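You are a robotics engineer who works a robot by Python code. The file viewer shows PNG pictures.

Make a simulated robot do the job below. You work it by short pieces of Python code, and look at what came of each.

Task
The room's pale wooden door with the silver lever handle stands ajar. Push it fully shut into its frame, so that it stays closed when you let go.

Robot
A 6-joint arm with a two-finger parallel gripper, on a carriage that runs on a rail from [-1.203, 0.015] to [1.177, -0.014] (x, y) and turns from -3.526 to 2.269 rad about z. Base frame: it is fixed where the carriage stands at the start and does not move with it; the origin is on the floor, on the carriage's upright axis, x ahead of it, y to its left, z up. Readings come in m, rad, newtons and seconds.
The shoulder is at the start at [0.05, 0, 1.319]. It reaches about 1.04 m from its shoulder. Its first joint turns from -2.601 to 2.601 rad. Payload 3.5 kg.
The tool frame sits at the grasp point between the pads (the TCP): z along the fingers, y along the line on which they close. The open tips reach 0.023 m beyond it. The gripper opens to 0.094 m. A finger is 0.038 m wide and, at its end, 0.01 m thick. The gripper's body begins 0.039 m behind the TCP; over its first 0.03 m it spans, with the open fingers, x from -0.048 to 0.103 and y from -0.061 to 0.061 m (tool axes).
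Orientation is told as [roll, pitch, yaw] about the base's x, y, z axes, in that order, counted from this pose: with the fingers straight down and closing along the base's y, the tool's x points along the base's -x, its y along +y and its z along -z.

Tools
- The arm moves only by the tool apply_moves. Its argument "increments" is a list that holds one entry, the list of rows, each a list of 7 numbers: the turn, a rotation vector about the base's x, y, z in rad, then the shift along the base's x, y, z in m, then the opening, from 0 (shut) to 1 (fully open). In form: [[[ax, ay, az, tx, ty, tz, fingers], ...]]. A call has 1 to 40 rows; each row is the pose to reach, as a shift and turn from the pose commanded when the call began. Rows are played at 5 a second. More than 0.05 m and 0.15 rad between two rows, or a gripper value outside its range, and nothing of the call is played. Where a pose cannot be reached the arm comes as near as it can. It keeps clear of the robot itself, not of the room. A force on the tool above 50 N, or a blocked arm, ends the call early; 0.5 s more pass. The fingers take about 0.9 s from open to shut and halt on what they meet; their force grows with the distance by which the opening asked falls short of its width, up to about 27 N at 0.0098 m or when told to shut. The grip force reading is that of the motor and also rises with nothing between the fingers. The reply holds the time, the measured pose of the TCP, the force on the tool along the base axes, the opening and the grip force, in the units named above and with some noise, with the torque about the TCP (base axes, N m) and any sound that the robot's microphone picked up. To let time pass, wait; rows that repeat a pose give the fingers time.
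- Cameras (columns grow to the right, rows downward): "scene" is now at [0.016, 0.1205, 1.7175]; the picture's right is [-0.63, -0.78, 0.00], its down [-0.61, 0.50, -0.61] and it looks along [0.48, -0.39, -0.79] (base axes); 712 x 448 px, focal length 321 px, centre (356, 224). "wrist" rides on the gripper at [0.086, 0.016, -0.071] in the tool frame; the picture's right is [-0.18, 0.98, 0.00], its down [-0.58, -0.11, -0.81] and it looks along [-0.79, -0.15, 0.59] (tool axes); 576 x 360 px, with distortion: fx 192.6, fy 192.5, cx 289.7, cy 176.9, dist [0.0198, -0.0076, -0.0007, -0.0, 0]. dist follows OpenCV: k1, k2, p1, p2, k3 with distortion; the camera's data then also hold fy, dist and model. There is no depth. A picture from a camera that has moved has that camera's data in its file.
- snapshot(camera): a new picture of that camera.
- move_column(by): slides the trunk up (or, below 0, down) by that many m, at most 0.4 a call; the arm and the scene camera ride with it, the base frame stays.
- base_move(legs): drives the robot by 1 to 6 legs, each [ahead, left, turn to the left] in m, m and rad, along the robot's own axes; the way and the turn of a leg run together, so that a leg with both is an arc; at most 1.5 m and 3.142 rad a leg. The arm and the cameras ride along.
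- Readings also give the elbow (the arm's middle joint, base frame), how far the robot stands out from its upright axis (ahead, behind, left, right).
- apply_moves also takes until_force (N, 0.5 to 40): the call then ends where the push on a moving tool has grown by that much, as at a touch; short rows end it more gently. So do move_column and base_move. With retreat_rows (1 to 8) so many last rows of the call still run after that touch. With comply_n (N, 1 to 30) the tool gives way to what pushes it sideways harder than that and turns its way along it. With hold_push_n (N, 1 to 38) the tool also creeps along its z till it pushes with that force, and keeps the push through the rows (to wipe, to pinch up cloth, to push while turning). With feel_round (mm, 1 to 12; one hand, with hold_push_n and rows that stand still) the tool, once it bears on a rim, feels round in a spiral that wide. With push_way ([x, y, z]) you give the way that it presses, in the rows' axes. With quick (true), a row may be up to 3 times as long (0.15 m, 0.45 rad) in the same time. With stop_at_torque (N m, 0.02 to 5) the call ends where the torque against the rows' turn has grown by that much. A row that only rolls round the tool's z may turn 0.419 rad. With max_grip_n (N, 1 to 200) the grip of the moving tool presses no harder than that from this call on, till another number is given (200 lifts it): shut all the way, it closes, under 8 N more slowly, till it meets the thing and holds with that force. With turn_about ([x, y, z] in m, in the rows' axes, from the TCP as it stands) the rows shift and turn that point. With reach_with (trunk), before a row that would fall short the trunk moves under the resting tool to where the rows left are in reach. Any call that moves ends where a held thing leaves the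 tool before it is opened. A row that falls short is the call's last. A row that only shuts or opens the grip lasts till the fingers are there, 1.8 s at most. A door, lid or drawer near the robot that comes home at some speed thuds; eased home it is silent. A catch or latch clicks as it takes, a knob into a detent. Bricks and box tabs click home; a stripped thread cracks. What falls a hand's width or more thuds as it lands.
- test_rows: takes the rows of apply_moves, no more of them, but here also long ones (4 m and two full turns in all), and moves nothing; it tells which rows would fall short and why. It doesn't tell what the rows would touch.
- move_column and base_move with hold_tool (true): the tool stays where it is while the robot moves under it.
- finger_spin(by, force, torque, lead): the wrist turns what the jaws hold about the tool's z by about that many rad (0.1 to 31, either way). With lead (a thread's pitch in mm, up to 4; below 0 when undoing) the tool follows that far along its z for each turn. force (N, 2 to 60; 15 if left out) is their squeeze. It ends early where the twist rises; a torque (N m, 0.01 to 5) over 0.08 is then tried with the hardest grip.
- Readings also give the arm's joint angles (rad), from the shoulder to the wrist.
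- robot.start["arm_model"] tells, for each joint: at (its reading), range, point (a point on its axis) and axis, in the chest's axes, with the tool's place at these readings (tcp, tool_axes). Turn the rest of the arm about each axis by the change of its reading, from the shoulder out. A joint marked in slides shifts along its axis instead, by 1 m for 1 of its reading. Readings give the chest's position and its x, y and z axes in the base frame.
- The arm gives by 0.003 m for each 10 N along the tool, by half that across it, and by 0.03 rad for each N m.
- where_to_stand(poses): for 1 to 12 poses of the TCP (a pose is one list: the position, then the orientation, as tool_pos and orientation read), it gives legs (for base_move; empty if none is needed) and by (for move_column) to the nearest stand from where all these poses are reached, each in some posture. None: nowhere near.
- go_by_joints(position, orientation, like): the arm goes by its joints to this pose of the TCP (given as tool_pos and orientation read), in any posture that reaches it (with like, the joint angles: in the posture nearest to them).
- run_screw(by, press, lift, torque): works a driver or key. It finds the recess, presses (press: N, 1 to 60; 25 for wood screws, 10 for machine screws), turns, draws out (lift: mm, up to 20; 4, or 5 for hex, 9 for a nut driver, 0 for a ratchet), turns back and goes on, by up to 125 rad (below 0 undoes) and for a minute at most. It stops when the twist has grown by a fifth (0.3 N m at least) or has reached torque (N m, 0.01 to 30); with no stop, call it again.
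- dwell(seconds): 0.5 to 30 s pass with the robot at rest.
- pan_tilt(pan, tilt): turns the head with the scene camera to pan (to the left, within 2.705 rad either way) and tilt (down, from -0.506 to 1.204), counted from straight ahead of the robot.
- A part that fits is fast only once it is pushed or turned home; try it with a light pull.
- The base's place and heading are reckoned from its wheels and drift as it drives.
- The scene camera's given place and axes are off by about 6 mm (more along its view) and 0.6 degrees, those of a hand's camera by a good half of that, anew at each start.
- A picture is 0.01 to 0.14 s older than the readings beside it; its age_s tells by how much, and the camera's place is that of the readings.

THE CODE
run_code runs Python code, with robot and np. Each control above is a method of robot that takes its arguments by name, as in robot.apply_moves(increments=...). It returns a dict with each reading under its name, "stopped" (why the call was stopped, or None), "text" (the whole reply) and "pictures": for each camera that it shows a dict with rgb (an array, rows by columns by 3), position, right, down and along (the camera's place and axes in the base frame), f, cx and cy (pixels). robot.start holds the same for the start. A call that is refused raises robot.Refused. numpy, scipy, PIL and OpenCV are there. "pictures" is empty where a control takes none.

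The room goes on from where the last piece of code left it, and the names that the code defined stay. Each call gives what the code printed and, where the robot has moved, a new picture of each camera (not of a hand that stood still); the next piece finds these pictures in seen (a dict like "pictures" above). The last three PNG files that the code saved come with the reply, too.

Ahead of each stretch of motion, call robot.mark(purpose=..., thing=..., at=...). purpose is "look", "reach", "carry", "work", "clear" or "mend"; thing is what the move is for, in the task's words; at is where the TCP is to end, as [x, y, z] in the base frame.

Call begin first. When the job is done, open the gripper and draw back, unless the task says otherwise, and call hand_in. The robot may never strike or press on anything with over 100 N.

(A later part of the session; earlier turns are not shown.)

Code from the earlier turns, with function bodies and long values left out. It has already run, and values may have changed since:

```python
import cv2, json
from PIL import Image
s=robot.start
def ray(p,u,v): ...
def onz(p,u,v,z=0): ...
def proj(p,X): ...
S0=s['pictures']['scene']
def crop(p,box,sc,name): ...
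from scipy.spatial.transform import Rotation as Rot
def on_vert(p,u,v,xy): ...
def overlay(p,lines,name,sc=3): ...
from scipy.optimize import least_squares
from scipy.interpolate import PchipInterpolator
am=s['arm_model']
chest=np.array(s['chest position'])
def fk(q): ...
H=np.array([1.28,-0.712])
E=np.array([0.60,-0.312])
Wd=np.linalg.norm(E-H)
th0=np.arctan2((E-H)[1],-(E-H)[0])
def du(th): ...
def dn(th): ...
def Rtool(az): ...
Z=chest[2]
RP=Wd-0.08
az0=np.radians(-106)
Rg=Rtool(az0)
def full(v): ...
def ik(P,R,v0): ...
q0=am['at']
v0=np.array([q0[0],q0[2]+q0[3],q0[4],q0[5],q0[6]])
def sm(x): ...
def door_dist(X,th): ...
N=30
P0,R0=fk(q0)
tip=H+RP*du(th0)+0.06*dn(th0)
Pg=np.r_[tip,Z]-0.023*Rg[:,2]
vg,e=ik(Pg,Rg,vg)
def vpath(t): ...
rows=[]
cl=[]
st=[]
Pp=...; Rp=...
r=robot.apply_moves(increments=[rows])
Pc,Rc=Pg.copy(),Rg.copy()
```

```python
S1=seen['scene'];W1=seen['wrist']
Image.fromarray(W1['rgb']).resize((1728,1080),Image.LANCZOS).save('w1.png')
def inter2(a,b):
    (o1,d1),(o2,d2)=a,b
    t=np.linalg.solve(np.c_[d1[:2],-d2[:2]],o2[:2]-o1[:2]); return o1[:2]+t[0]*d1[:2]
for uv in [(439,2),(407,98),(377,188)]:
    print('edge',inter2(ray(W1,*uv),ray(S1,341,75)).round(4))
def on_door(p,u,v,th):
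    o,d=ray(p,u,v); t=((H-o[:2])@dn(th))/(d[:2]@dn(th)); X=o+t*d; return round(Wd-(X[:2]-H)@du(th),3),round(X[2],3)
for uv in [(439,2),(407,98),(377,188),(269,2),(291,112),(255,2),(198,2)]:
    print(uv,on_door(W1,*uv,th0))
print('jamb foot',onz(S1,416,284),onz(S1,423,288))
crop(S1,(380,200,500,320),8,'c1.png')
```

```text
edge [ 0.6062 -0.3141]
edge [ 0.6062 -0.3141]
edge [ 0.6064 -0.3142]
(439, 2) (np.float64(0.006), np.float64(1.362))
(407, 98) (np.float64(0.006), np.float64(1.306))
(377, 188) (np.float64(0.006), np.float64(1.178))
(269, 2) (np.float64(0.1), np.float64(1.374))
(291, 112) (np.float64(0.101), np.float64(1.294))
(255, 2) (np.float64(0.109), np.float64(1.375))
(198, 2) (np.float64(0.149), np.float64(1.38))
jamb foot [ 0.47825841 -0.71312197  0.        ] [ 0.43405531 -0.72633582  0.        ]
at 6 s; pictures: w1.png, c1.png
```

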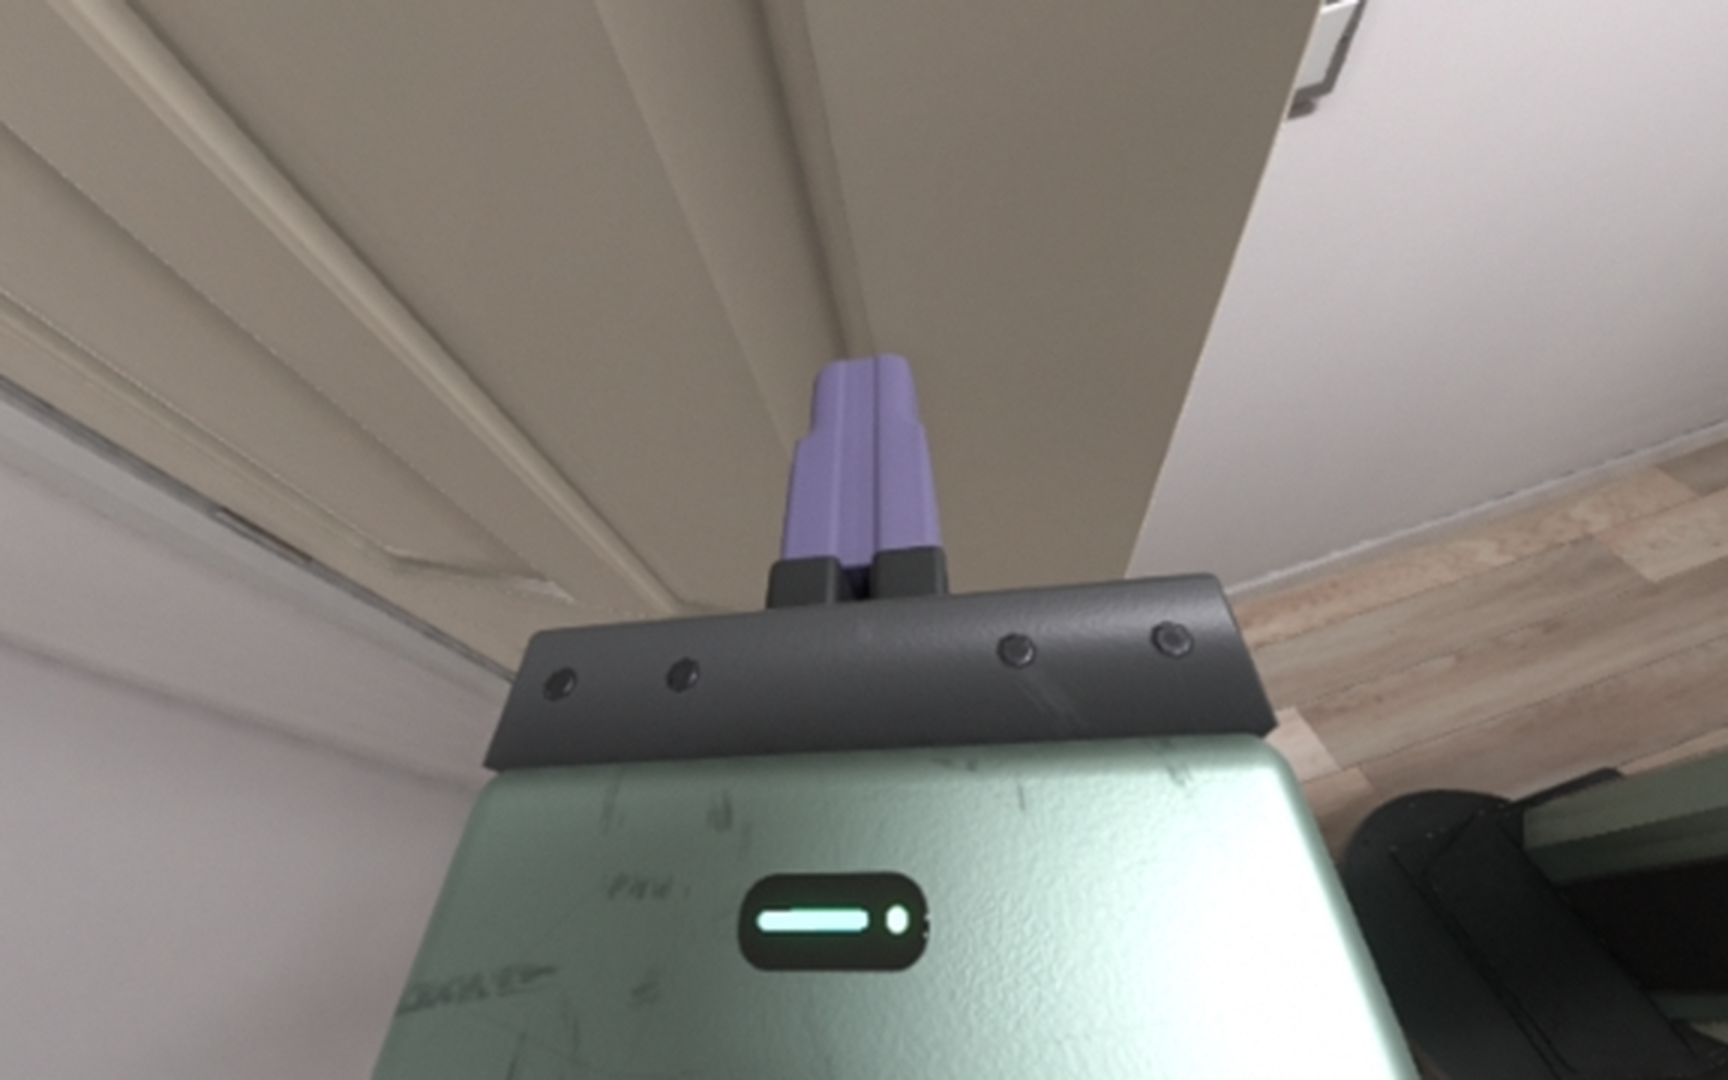

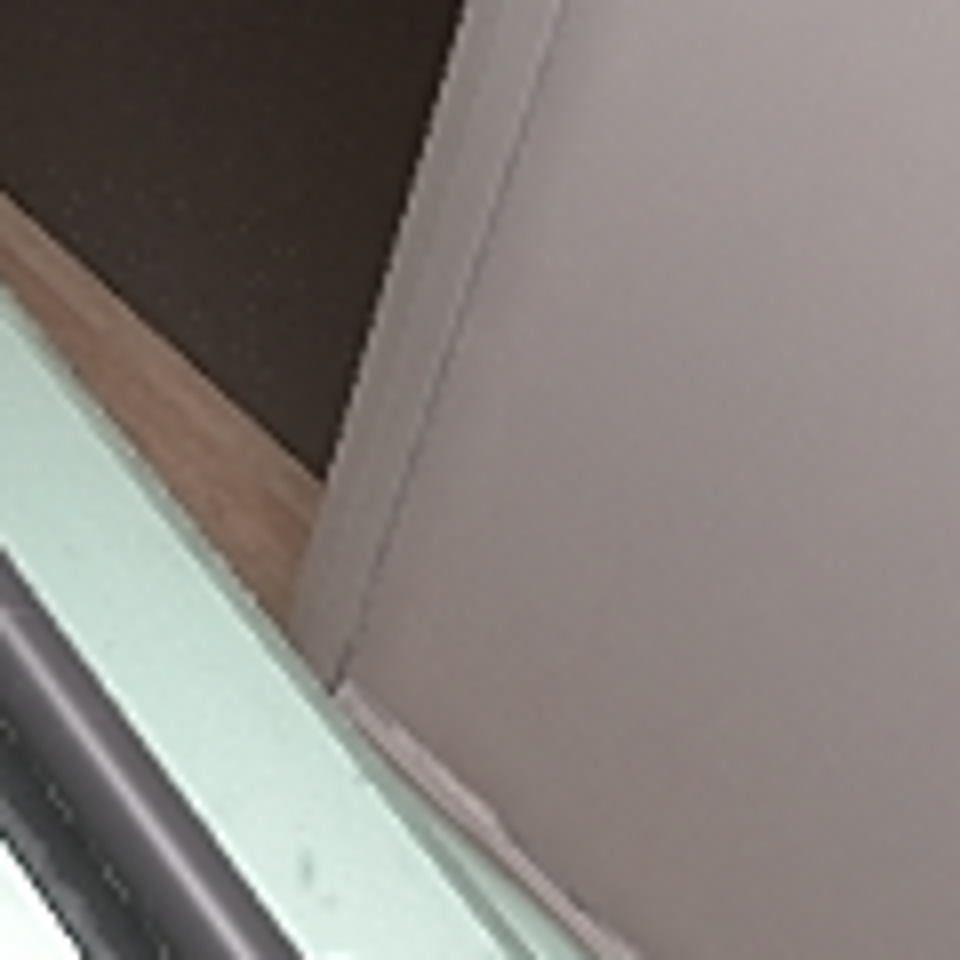

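```python
RP2=Wd-0.068
th1=np.radians(5.0)
def push_pose(d):
    # d: way of the fingertip from the stand-off pose
    if d<0.06:
        rr=RP+(RP2-RP)*sm(d/0.055); tip=H+rr*du(th0)+(0.06-d)*dn(th0); az=az0
    else:
        th=th0-(d-0.06)/RP2; tip=H+RP2*du(th); az=-np.pi/2+(az0+np.pi/2)*th/th0
    R=Rtool(az); return np.r_[tip,Z]-0.023*R[:,2],R
def mkrows(poses,g=0.0):
    return [list(map(float,[*Rot.from_matrix(R@Rc.T).as_rotvec(),*(P-Pc),g])) for P,R in poses]
D1=0.06+RP2*(th0-th1)
a=np.array([0.005,0.009,0.011,0.010,0.008,0.006,0.006,0.006,0.006])
b=np.interp(np.arange(31),[0,7,18,30],[0.0065,0.0135,0.0135,0.004]); b*= (D1-a.sum())/b.sum()
ds=np.cumsum(np.r_[a,b]); poses=[push_pose(d) for d in ds]
rows=mkrows(poses)
t=robot.test_rows(increments=[rows])['text']; print(t,b.round(4))
assert 'every row is in reach' in t
robot.mark(purpose='work',thing='pale wooden door',at=[float(x) for x in poses[-1][0]])
r=robot.apply_moves(increments=[rows]); print(r['text'],r['stopped'])
Pc,Rc=poses[-1]; print(Pc)
```

```text
every row is in reach [0.0062 0.0072 0.0081 0.0091 0.01   0.011  0.0119 0.0129 0.0129 0.0129
 0.0129 0.0129 0.0129 0.0129 0.0129 0.0129 0.0129 0.0129 0.0129 0.0121
 0.0114 0.0106 0.0099 0.0091 0.0083 0.0076 0.0068 0.0061 0.0053 0.0046
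 0.0038]
time_s: 14.7
tool_pos: [0.5641, -0.6271, 1.319]
orientation: [-1.565, 1.568, -0.049]
contact_force: [0.8, -0.2, 0.4]
torque: [0.01, 0.0, 0.01]
grip_width: 0.0001
grasp_force: 21.1
joint angles: [0.717, 0.0, 0.152, 0.141, -1.571, -0.904, -1.569]
elbow: [0.4977, -0.3879, 1.3183]
joints allow a turn about the tool's z of: [4.538, -1.396]
trunk travel left (down, up): [-0.844, 0.126]
robot x, y, heading: [0.0026, 0.0, -0.0]
stands out: [1.388, 1.415, 0.233, 0.651]
chest position: [-0.0003, 0.0013, 1.3188]
chest axes: [[1.0, 0.0, 0.0001], [0.0, 1.0, 0.0001], [-0.0001, -0.0001, 1.0]]
head pan, tilt: [-0.682, 0.909] None
[ 0.56287376 -0.62619154  1.3187    ]
at 15 s; pictures: scene, wrist
```

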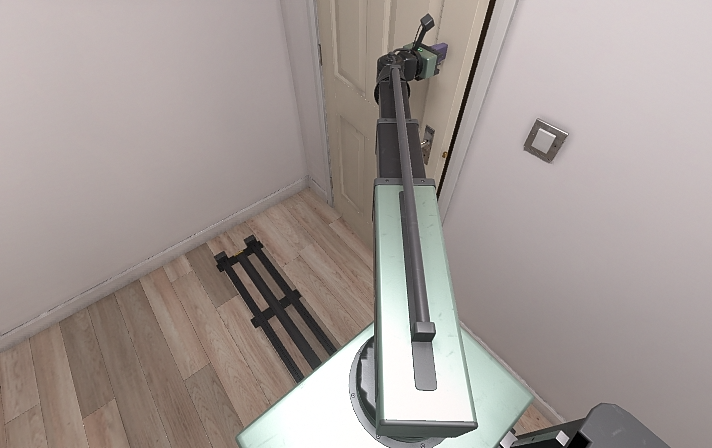

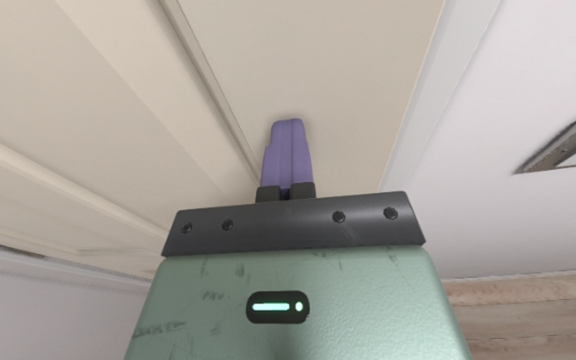

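```python
ds=D1+np.cumsum(np.r_[np.full(8,0.0048),np.full(4,0.004),np.full(14,0.003)])
poses=[push_pose(d) for d in ds]
rows=mkrows(poses)
robot.mark(purpose='work',thing='pale wooden door',at=[float(x) for x in push_pose(0.06+RP2*th0+0.008)[0]])
r=robot.apply_moves(increments=[rows],until_force=28); print(r['text'],r['stopped'])
print(poses[-1][0])
```

```text
time_s: 17.8
tool_pos: [0.559, -0.6687, 1.3188]
orientation: [-1.012, 1.566, 0.538]
contact_force: [-2.1, 3.3, -0.8]
torque: [-0.04, -0.06, -0.08]
grip_width: 0.0001
grasp_force: 20.5
joint angles: [0.77, 0.0, 0.162, 0.152, -1.566, -0.82, -1.569]
elbow: [0.4912, -0.427, 1.3169]
joints allow a turn about the tool's z of: [4.538, -1.396]
trunk travel left (down, up): [-0.843, 0.127]
robot x, y, heading: [0.0026, 0.0, -0.0]
stands out: [1.388, 1.415, 0.234, 0.692]
chest position: [-0.0004, 0.0017, 1.3189]
chest axes: [[1.0, -0.0004, 0.0002], [0.0004, 1.0, -0.0003], [-0.0002, 0.0003, 1.0]]
head pan, tilt: [-0.682, 0.909]
stopped in row 13: the force on the tool changed by as much as was asked; the commanded pose now lies on the row's line, as far along as the tool got stopped in row 13: the force on the tool changed by as much as was asked; the commanded pose now lies on the row's line, as far along as the tool got
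[ 0.55929327 -0.72248237  1.3187    ]
at 18 s; pictures: scene, wrist
```

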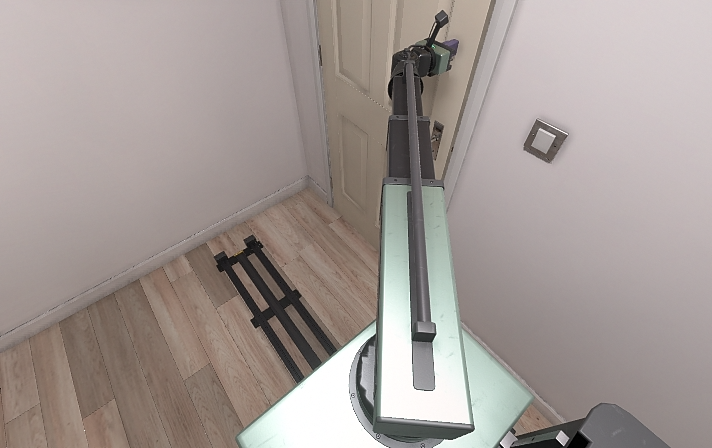

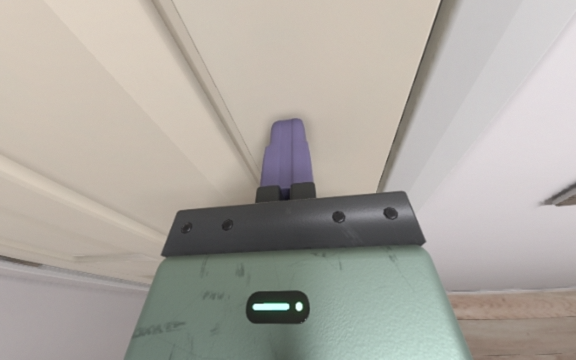

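```python
S2=seen['scene'];W2=seen['wrist']
crop(S2,(400,0,560,220),6,'c1.png')
Image.fromarray(W2['rgb']).resize((1728,1080),Image.LANCZOS).save('w1.png')
crop(S0,(335,168,371,200),24,'c2.png')
print(r.keys())
```

```text
dict_keys(['stopped', 'text', 'time_s', 'tool_pos', 'orientation', 'contact_force', 'torque', 'grip_width', 'grasp_force', 'joint angles', 'elbow', "joints allow a turn about the tool's z of", 'trunk travel left (down, up)', 'robot x, y, heading', 'stands out', 'chest position', 'chest axes', 'head pan, tilt', 'stopped in row 13', 'pictures'])
at 18 s; pictures: c1.png, w1.png, c2.png
```

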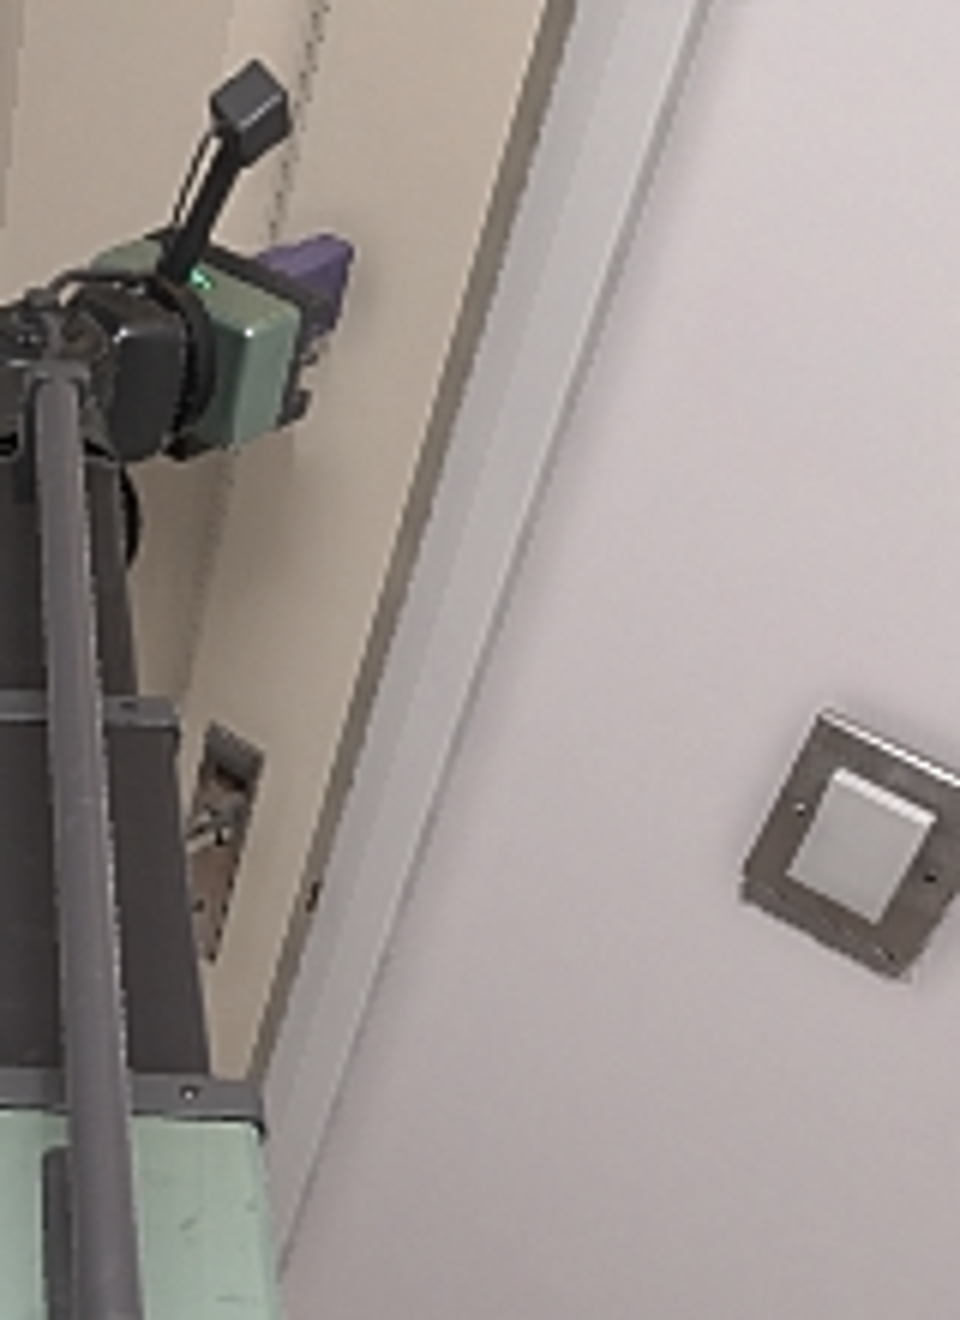

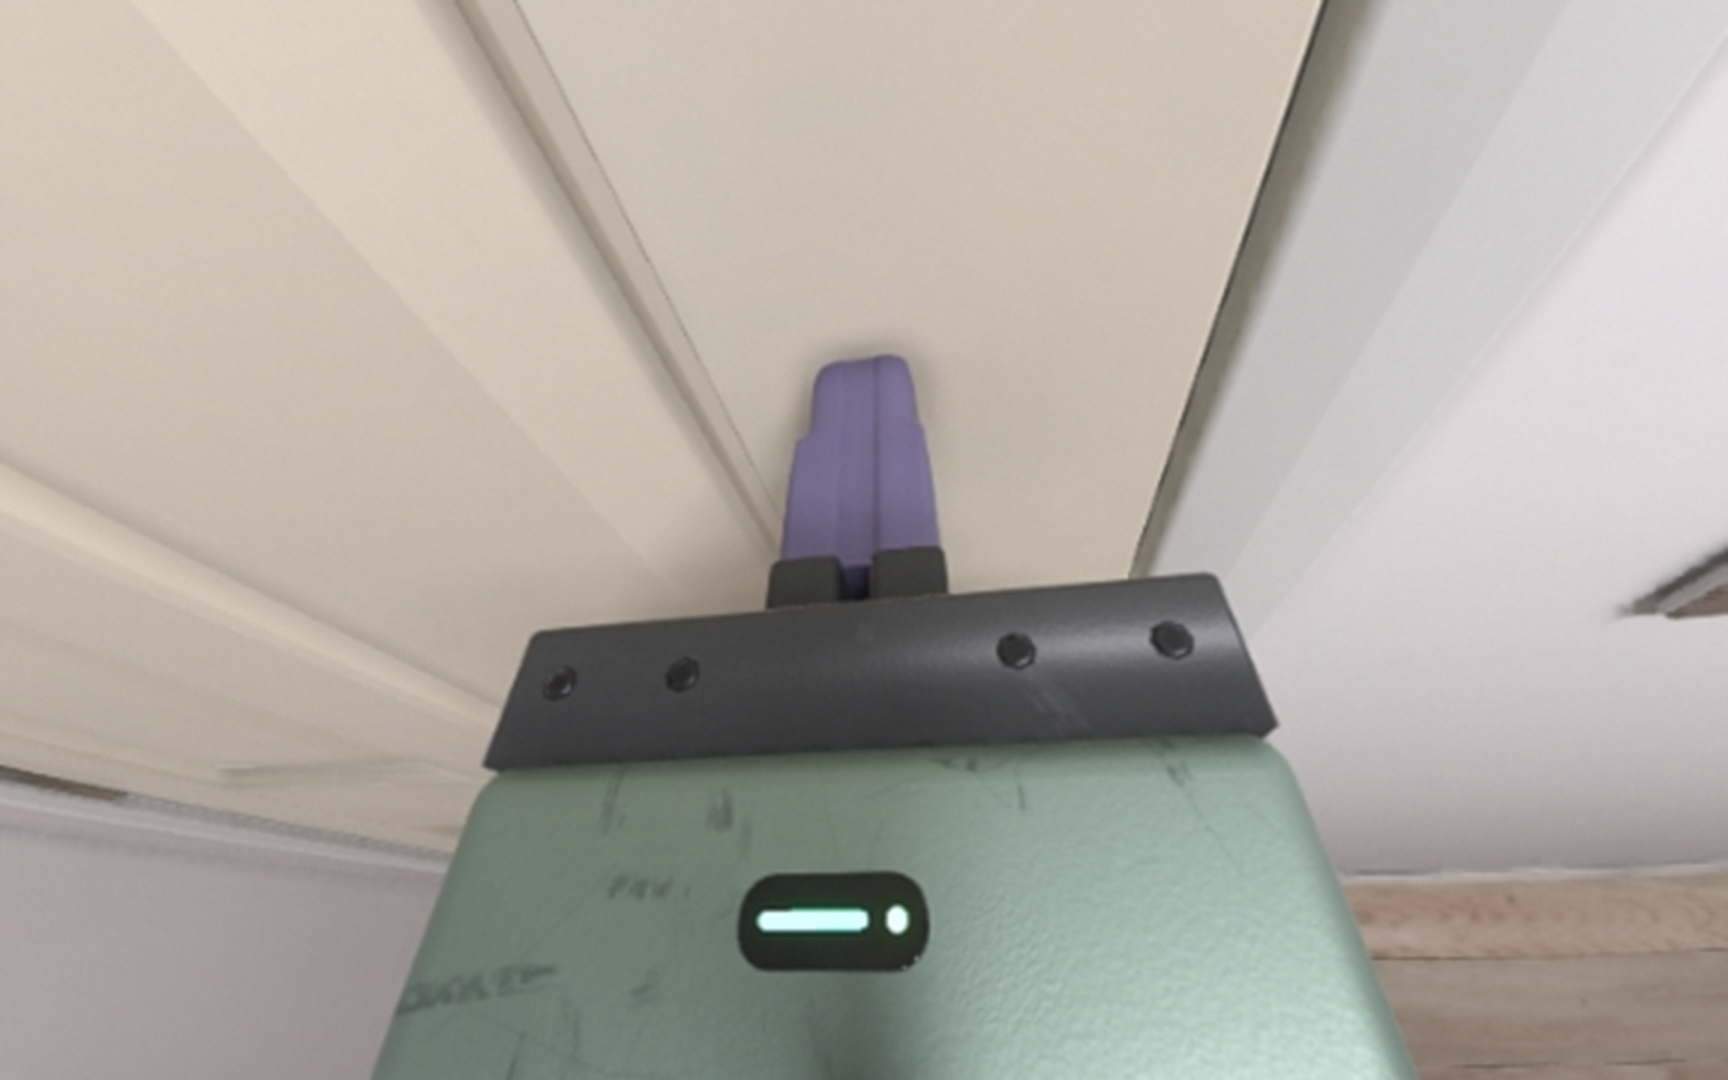

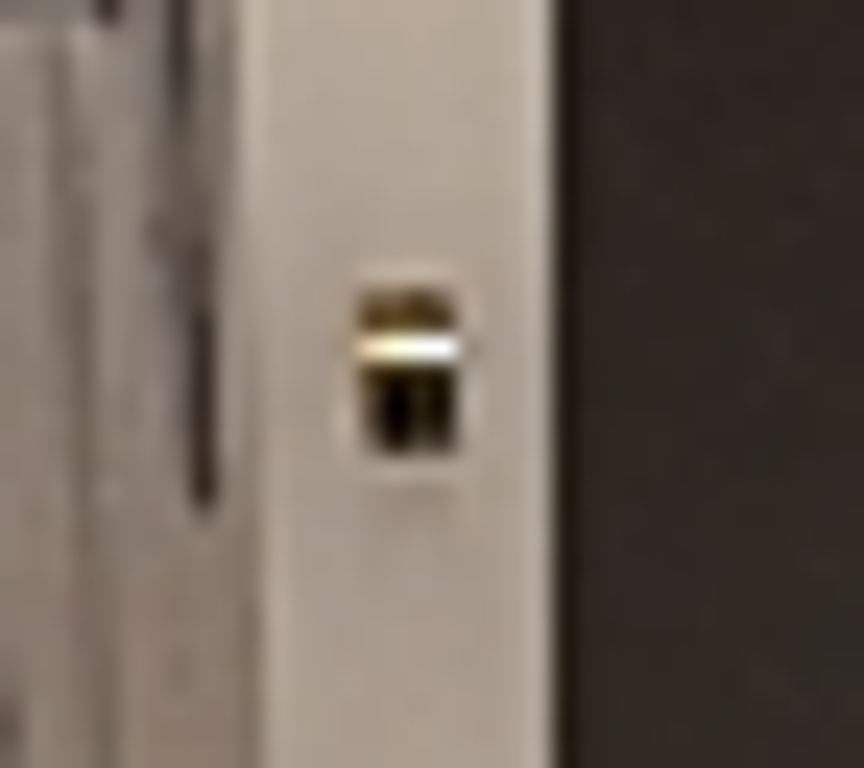

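```python
rows=[[0,0,0,0,-0.002*i,0,0.0] for i in range(1,23)]
robot.mark(purpose='work',thing='pale wooden door',at=[0.559,-0.688,1.319])
r=robot.apply_moves(increments=[rows],until_force=40); print(r['text'])
```

```text
time_s: 20.6
tool_pos: [0.558, -0.674, 1.3178]
orientation: [-1.325, 1.561, 0.227]
contact_force: [-0.9, 7.4, -2.0]
torque: [-0.05, -0.04, -0.11]
grip_width: 0.0001
grasp_force: 21.2
joint angles: [0.775, 0.0, 0.164, 0.154, -1.567, -0.813, -1.564]
elbow: [0.4923, -0.4309, 1.3159]
joints allow a turn about the tool's z of: [4.538, -1.396]
trunk travel left (down, up): [-0.844, 0.126]
robot x, y, heading: [0.0026, 0.0, -0.0]
stands out: [1.388, 1.415, 0.234, 0.697]
chest position: [0.0004, -0.0002, 1.319]
chest axes: [[1.0, -0.0007, 0.0001], [0.0007, 1.0, -0.0005], [-0.0001, 0.0005, 1.0]]
head pan, tilt: [-0.682, 0.909]
stopped in row 12: the force on the tool changed by as much as was asked; the commanded pose now lies on the row's line, as far along as the tool got
at 21 s; pictures: scene, wrist
```

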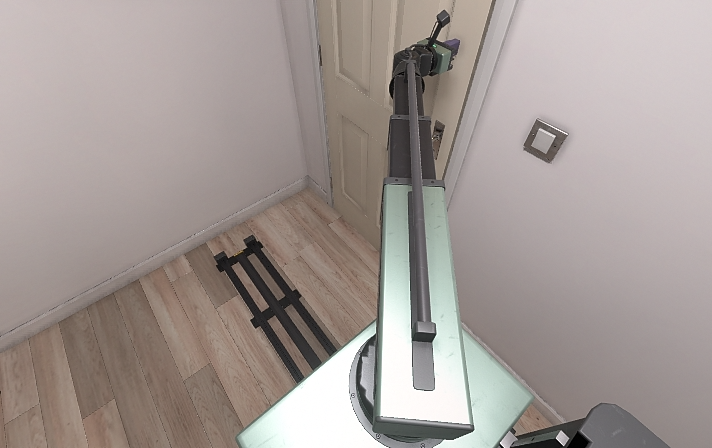

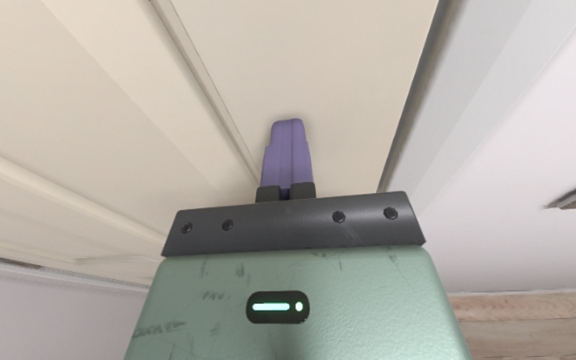

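```python
S3=seen['scene'];W3=seen['wrist']
def avg(cam,n=6):
    ps=[robot.snapshot(camera=cam)['pictures'][cam] for _ in range(n)]
    p=dict(ps[-1]); p['rgb']=np.mean([q['rgb'].astype(float) for q in ps],0).round().astype(np.uint8); return p
box=(420,110,480,190)
ims=[np.array(Image.fromarray(p['rgb']).crop(box).resize((720,960),Image.BICUBIC)) for p in (S2,S3)]
Image.fromarray(np.hstack(ims)).save('c1.png')
box=(360,0,576,220)
ims=[np.array(Image.fromarray(p['rgb']).crop(box).resize((864,880),Image.BICUBIC)) for p in (W2,W3)]
Image.fromarray(np.hstack(ims)).save('c2.png')
for p in (S0,S2,S3): print(p['rgb'][40,472:510].mean(1).round().astype(int))
for p in (W2,W3): print(p['position'],p['rgb'][20,425:460].mean(1).round().astype(int))
```

```text
[ 43  43  44  43  42  42  43  44  43  43  41  33 118 186 170 170 170 171
 173 172 183 180 182 183 183 183 185 184 185 191 190 156 157 172 175 178
 180 184]
[166 165 166 168 169 168 169 175 110 117 119 113 137 169 168 168 170 170
 172 172 182 180 183 182 183 184 184 185 185 195 184 156 156 173 178 180
 184 185]
[166 166 167 167 167 168 169 171 181 103 110 102 138 175 169 169 170 171
 173 173 181 182 183 182 183 183 184 185 185 194 182 155 154 175 178 180
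 184 186]
[ 0.5445 -0.5976  1.4038] [195 196 195 196 196 196 201 207 181  94  68 103 110 110 112 112 116 118
 121 123 127 128 132 140 148 156 164 171 175 182 187 193 196 196 196]
[ 0.5432 -0.603   1.4052] [202 201 202 204 204 211 203 147 105 100 100  99  97  95  96  93  92  96
 100 106 112 117 120 123 122 123 126 130 136 141 152 160 166 174 181]
at 21 s; pictures: c1.png, c2.png
```

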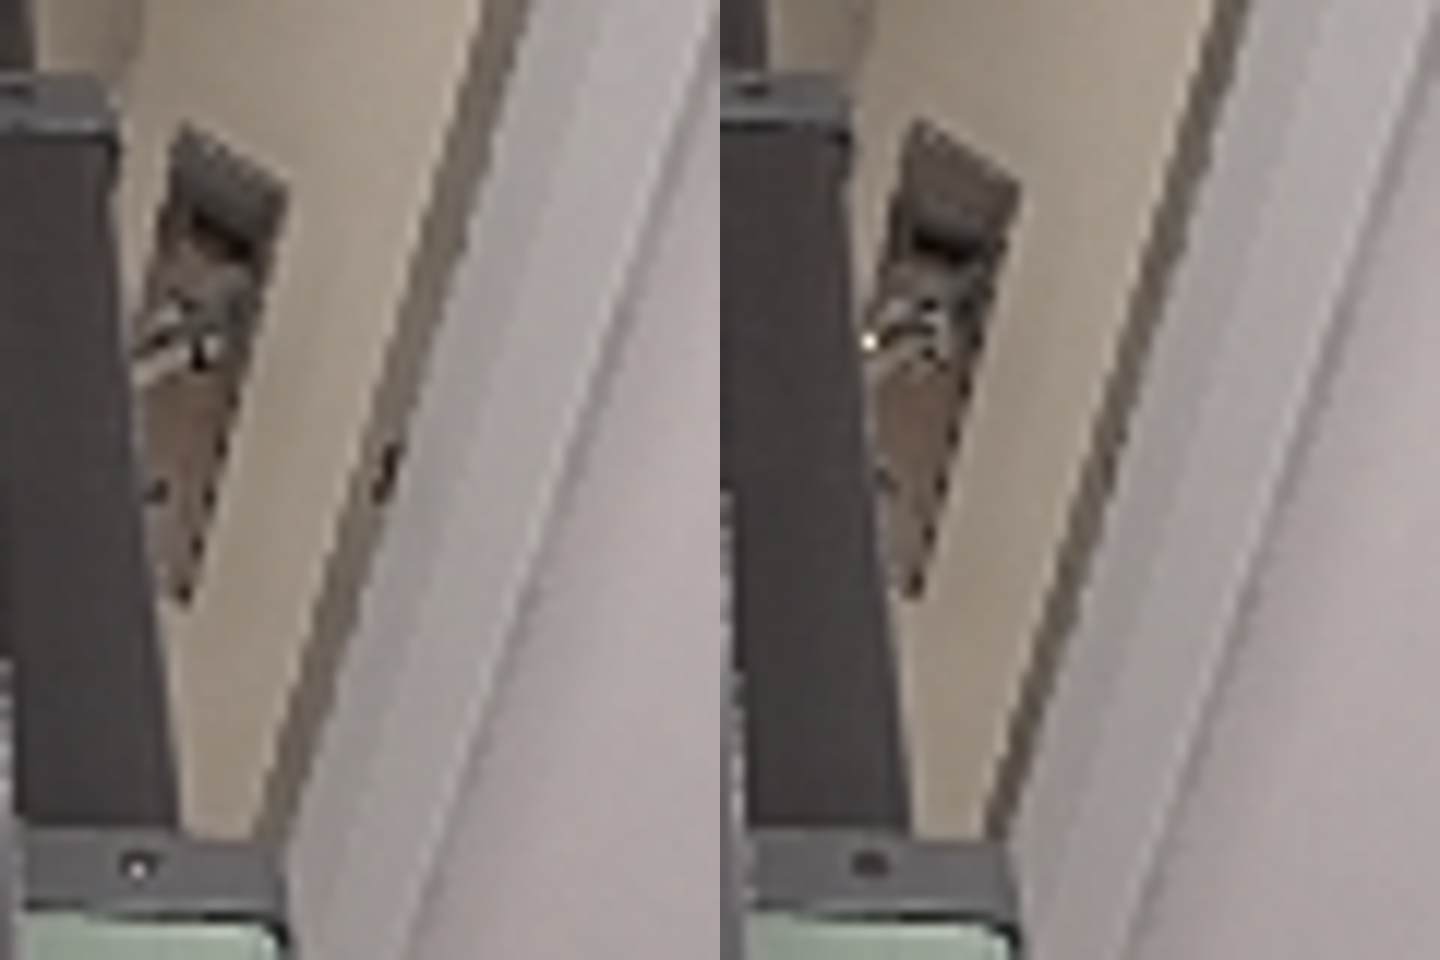

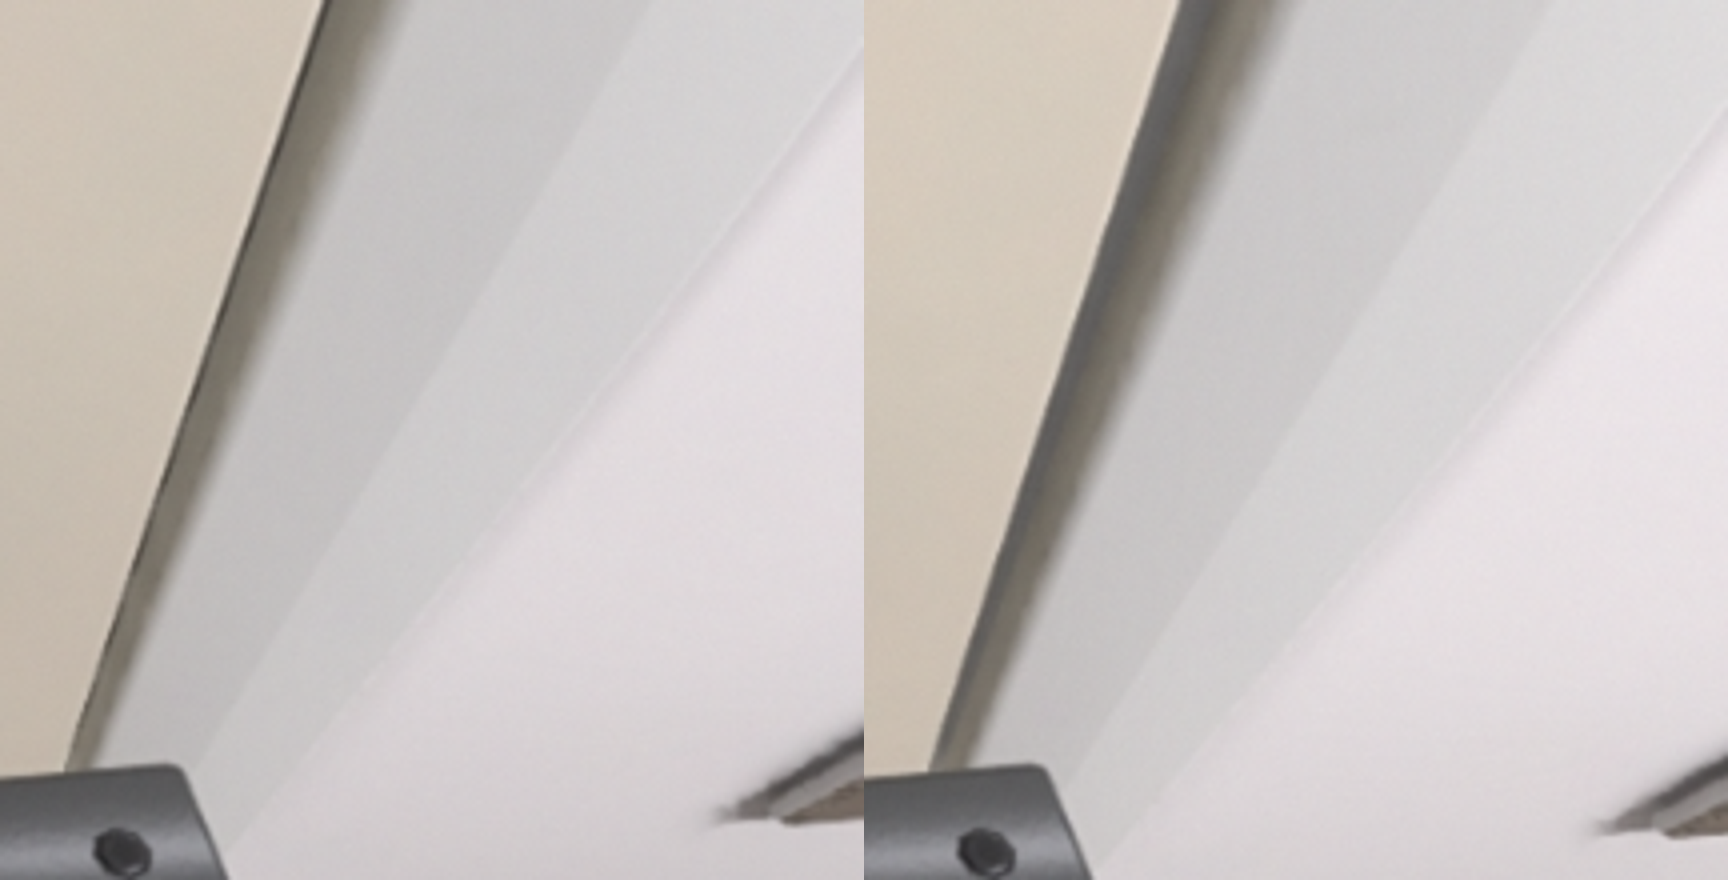

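```python
import os
print(os.listdir('.'))
S3a=avg('scene');W3a=avg('wrist')
def azprof(p,az,els):
    out=[]
    g=p['rgb'].astype(np.float32)
    for a in az:
        pts=np.array([proj(p,p['position']+np.array([np.cos(a),np.sin(a),np.tan(e)])) for e in els],np.float32)
        ok=(pts[:,0]>0)&(pts[:,0]<g.shape[1]-1)&(pts[:,1]>0)&(pts[:,1]<g.shape[0]-1)
        pts=pts[ok]
        out.append(cv2.remap(g,pts[None,:,0].copy(),pts[None,:,1].copy(),cv2.INTER_LINEAR)[0] .mean(0) if len(pts) else np.full(3,np.nan))
    return np.array(out)
from scipy.signal import find_peaks
def edges(p,a0,a1,e0,e1,step,thr):
    az=np.radians(np.arange(a0,a1,step)); pr=azprof(p,az,np.radians(np.linspace(e0,e1,40)))
    m=pr.mean(1); d=np.gradient(m)/step
    pk,_=find_peaks(np.abs(np.nan_to_num(d)),height=thr)
    return [(round(float(np.degrees(az[i])),2),int(d[i])) for i in pk],az,pr
for n,p in (('S0',S0),('S2',S2),('S3',S3a)):
    print(n,p['position'],edges(p,-66,-57,-20,-32,0.02,30)[0])
for n,p in (('W2',W2),('W3',W3a)):
    e,az,pr=edges(p,-142,-112,-15,-35,0.1,6); print(n,p['position'],e)
    print([ (round(float(np.degrees(a)),1),tuple(int(x) for x in c)) for a,c in zip(az,pr) if -125<np.degrees(a)<-115][::3])
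```

```text
['now.json', '.link', '.new', '.mark', 'c2.png', 'wrist0.png', '.shown', 'o1.png', 'scene0.png', 'printed.txt', 'c1.png', 'o2.png', 'pics', 'w1.png']
S0 [0.016  0.1205 1.7175] [(-62.64, -106), (-62.3, 171), (-62.08, -50), (-60.74, -47), (-59.92, 42), (-59.64, -613), (-59.38, 39)]
S2 [0.0158 0.1209 1.7177] [(-62.64, -111), (-62.32, 174), (-62.08, -53), (-60.78, -50), (-59.72, -253), (-58.98, 321), (-58.76, -53)]
S3 [0.016  0.1212 1.7178] [(-62.68, -112), (-62.34, 175), (-62.1, -51), (-60.8, -49), (-59.72, -302), (-59.16, 380), (-58.94, -56)]
W2 [ 0.5445 -0.5976  1.4038] [(-139.6, -13), (-139.3, -15), (-138.7, 15), (-138.4, -13), (-131.5, -16), (-122.0, -45), (-120.9, -9), (-120.7, -9), (-119.6, -84), (-119.1, 282), (-118.6, -15)]
[(-124.9, (196, 193, 193)), (-124.6, (196, 193, 193)), (-124.3, (196, 193, 193)), (-124.0, (196, 193, 193)), (-123.7, (196, 193, 192)), (-123.4, (196, 193, 192)), (-123.1, (192, 189, 188)), (-122.8, (184, 180, 178)), (-122.5, (174, 170, 167)), (-122.2, (163, 159, 153)), (-121.9, (151, 146, 138)), (-121.6, (140, 134, 124)), (-121.3, (131, 125, 114)), (-121.0, (127, 121, 110)), (-120.7, (124, 118, 107)), (-120.4, (121, 115, 104)), (-120.1, (119, 113, 103)), (-119.8, (116, 111, 101)), (-119.5, (94, 89, 81)), (-119.2, (133, 126, 117)), (-118.9, (204, 195, 183)), (-118.6, (207, 196, 183)), (-118.3, (205, 194, 181)), (-118.0, (205, 194, 180)), (-117.7, (204, 194, 180)), (-117.4, (204, 194, 180)), (-117.1, (204, 194, 180)), (-116.8, (204, 194, 180)), (-116.5, (204, 193, 180)), (-116.2, (204, 194, 180)), (-115.9, (204, 194, 180)), (-115.6, (204, 194, 180)), (-115.3, (204, 194, 180)), (-115.0, (204, 194, 180))]
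W3 [ 0.5432 -0.603   1.4052] [(-140.5, -14), (-139.7, 11), (-139.4, -13), (-132.4, -16), (-122.8, -43), (-121.2, -18), (-119.4, 6), (-118.7, 230), (-118.1, -12)]
[(-124.9, (191, 188, 188)), (-124.6, (190, 188, 188)), (-124.3, (190, 188, 188)), (-124.0, (189, 186, 186)), (-123.7, (181, 178, 178)), (-123.4, (171, 168, 167)), (-123.1, (161, 157, 155)), (-122.8, (150, 145, 141)), (-122.5, (138, 133, 127)), (-122.2, (128, 122, 114)), (-121.9, (121, 115, 106)), (-121.6, (119, 113, 103)), (-121.3, (115, 109, 100)), (-121.0, (109, 103, 94)), (-120.7, (103, 98, 90)), (-120.4, (98, 93, 86)), (-120.1, (94, 90, 86)), (-119.8, (92, 90, 88)), (-119.5, (92, 91, 90)), (-119.2, (94, 92, 91)), (-118.9, (103, 99, 96)), (-118.6, (168, 160, 152)), (-118.3, (205, 195, 183)), (-118.0, (203, 192, 179)), (-117.7, (202, 191, 178)), (-117.4, (202, 191, 178)), (-117.1, (201, 191, 178)), (-116.8, (201, 191, 178)), (-116.5, (201, 191, 178)), (-116.2, (201, 191, 178)), (-115.9, (201, 191, 178)), (-115.6, (201, 191, 178)), (-115.3, (201, 191, 178)), (-115.0, (201, 191, 177))]
at 21 s; pictures: none, as the robot has not moved
```

```python
print(sorted(os.listdir('pics')))
crop(S3a,(295,0,395,130),9,'c1.png')
crop(S3a,(295,160,395,270),10,'c2.png')
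e,az,pr=edges(S3a,-35,-29,-15,-40,0.02,20); print(e)
print([(round(float(np.degrees(a)),1),tuple(int(x) for x in c)) for a,c in zip(az,pr)][::5])
```

```text
['000_scene.json', '000_scene.png', '000_wrist.json', '000_wrist.png', '001_scene.json', '001_scene.png', '001_wrist.json', '001_wrist.png', '003_scene.json', '003_scene.png', '003_wrist.json', '003_wrist.png', '005_scene.json', '005_scene.png', '005_wrist.json', '005_wrist.png', '007_scene.json', '007_scene.png', '007_wrist.json', '007_wrist.png', '010_scene.json', '010_scene.png', '010_wrist.json', '010_wrist.png', '012_scene.json', '012_scene.png', '012_wrist.json', '012_wrist.png', '014_scene.json', '014_scene.png', '014_wrist.json', '014_wrist.png', '015_scene.json', '015_scene.png', '016_scene.json', '016_scene.png', '017_scene.json', '017_scene.png', '018_scene.json', '018_scene.png', '019_scene.json', '019_scene.png', '020_scene.json', '020_scene.png', '021_wrist.json', '021_wrist.png', '022_wrist.json', '022_wrist.png', '023_wrist.json', '023_wrist.png', '024_wrist.json', '024_wrist.png', '025_wrist.json', '025_wrist.png', '026_wrist.json', '026_wrist.png']
[(-33.1, -60), (-32.94, 31), (-32.5, 154), (-32.32, -35), (-31.88, -47), (-31.38, 45)]
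[(-35.0, (141, 128, 115)), (-34.9, (141, 128, 115)), (-34.8, (141, 128, 115)), (-34.7, (141, 128, 115)), (-34.6, (141, 128, 115)), (-34.5, (141, 128, 116)), (-34.4, (141, 128, 115)), (-34.3, (141, 128, 115)), (-34.2, (141, 128, 115)), (-34.1, (140, 127, 115)), (-34.0, (140, 127, 114)), (-33.9, (139, 126, 114)), (-33.8, (138, 125, 113)), (-33.7, (137, 124, 112)), (-33.6, (136, 124, 112)), (-33.5, (135, 123, 111)), (-33.4, (135, 122, 111)), (-33.3, (135, 123, 112)), (-33.2, (133, 122, 113)), (-33.1, (127, 117, 109)), (-33.0, (122, 113, 107)), (-32.9, (123, 115, 111)), (-32.8, (122, 115, 111)), (-32.7, (121, 114, 111)), (-32.6, (125, 118, 116)), (-32.5, (139, 132, 129)), (-32.4, (149, 142, 139)), (-32.3, (147, 140, 137)), (-32.2, (145, 138, 135)), (-32.1, (146, 138, 136)), (-32.0, (146, 138, 135)), (-31.9, (143, 136, 133)), (-31.8, (139, 131, 128)), (-31.7, (137, 129, 126)), (-31.6, (137, 129, 126)), (-31.5, (138, 129, 126)), (-31.4, (141, 132, 130)), (-31.3, (145, 136, 134)), (-31.2, (147, 137, 135)), (-31.1, (147, 136, 135)), (-31.0, (147, 136, 135)), (-30.9, (147, 137, 135)), (-30.8, (147, 137, 135)), (-30.7, (147, 137, 135)), (-30.6, (148, 137, 135)), (-30.5, (148, 138, 136)), (-30.4, (148, 138, 136)), (-30.3, (148, 138, 136)), (-30.2, (148, 138, 136)), (-30.1, (148, 138, 136)), (-30.0, (148, 137, 135)), (-29.9, (148, 137, 135)), (-29.8, (148, 137, 135)), (-29.7, (148, 137, 135)), (-29.6, (147, 137, 135)), (-29.5, (147, 137, 135)), (-29.4, (147, 137, 135)), (-29.3, (147, 137, 135)), (-29.2, (147, 137, 135)), (-29.1, (147, 137, 135))]
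at 21 s; pictures: c1.png, c2.png
```

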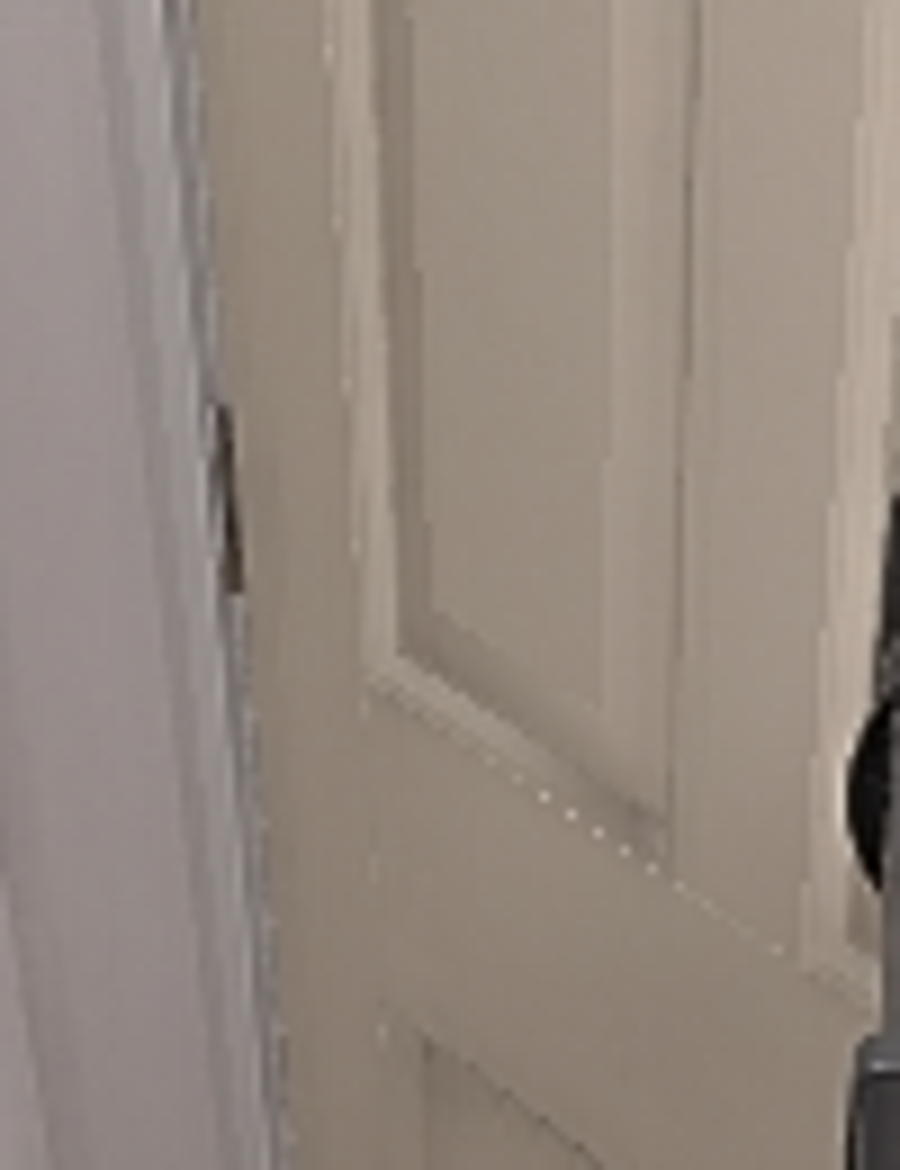

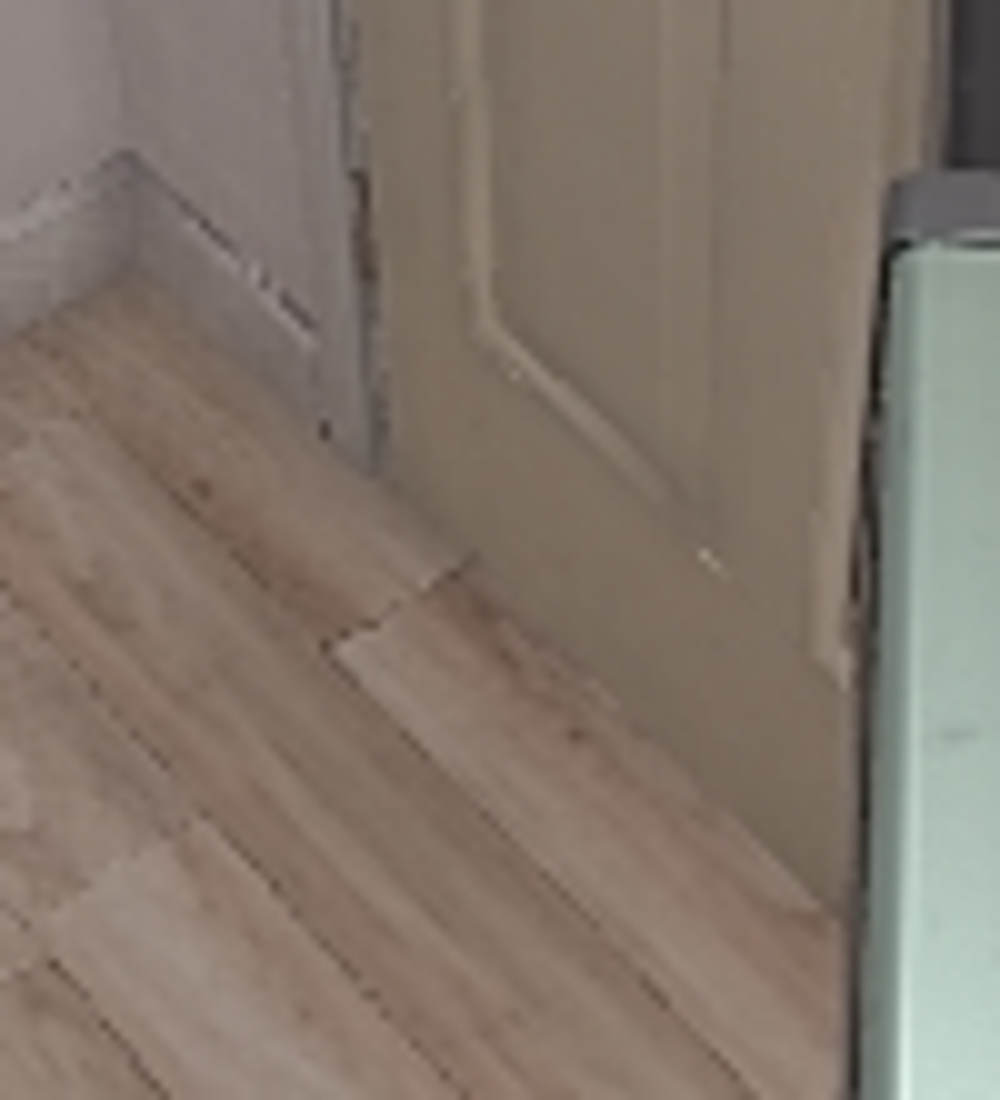

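```python
dd=np.cumsum(np.r_[0.003,0.003,0.002,0.0012,np.full(36,0.0007)])
rows=[[0,0,0,0,-float(d),0,0.0] for d in dd]
robot.mark(purpose='work',thing='pale wooden door',at=[0.559,-0.686,1.319])
r=robot.apply_moves(increments=[rows],until_force=40); print(r['text']); print(dd.round(4))
```

```text
time_s: 23.7
tool_pos: [0.5582, -0.6745, 1.3193]
orientation: [-1.446, 1.558, 0.109]
contact_force: [-3.5, 8.8, -2.6]
torque: [-0.01, -0.11, -0.14]
grip_width: 0.0001
grasp_force: 21.1
joint angles: [0.777, 0.0, 0.164, 0.154, -1.567, -0.808, -1.56]
elbow: [0.4923, -0.4309, 1.3189]
joints allow a turn about the tool's z of: [4.538, -1.396]
trunk travel left (down, up): [-0.844, 0.126]
robot x, y, heading: [0.0026, 0.0, -0.0]
stands out: [1.388, 1.415, 0.235, 0.697]
chest position: [0.0003, 0.0001, 1.319]
chest axes: [[1.0, -0.0006, 0.0002], [0.0006, 1.0, -0.0007], [-0.0002, 0.0007, 1.0]]
head pan, tilt: [-0.682, 0.909]
stopped in row 13: the force on the tool changed by as much as was asked; the commanded pose now lies on the row's line, as far along as the tool got
[0.003  0.006  0.008  0.0092 0.0099 0.0106 0.0113 0.012  0.0127 0.0134
 0.0141 0.0148 0.0155 0.0162 0.0169 0.0176 0.0183 0.019  0.0197 0.0204
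 0.0211 0.0218 0.0225 0.0232 0.0239 0.0246 0.0253 0.026  0.0267 0.0274
 0.0281 0.0288 0.0295 0.0302 0.0309 0.0316 0.0323 0.033  0.0337 0.0344]
at 24 s; pictures: scene, wrist
```

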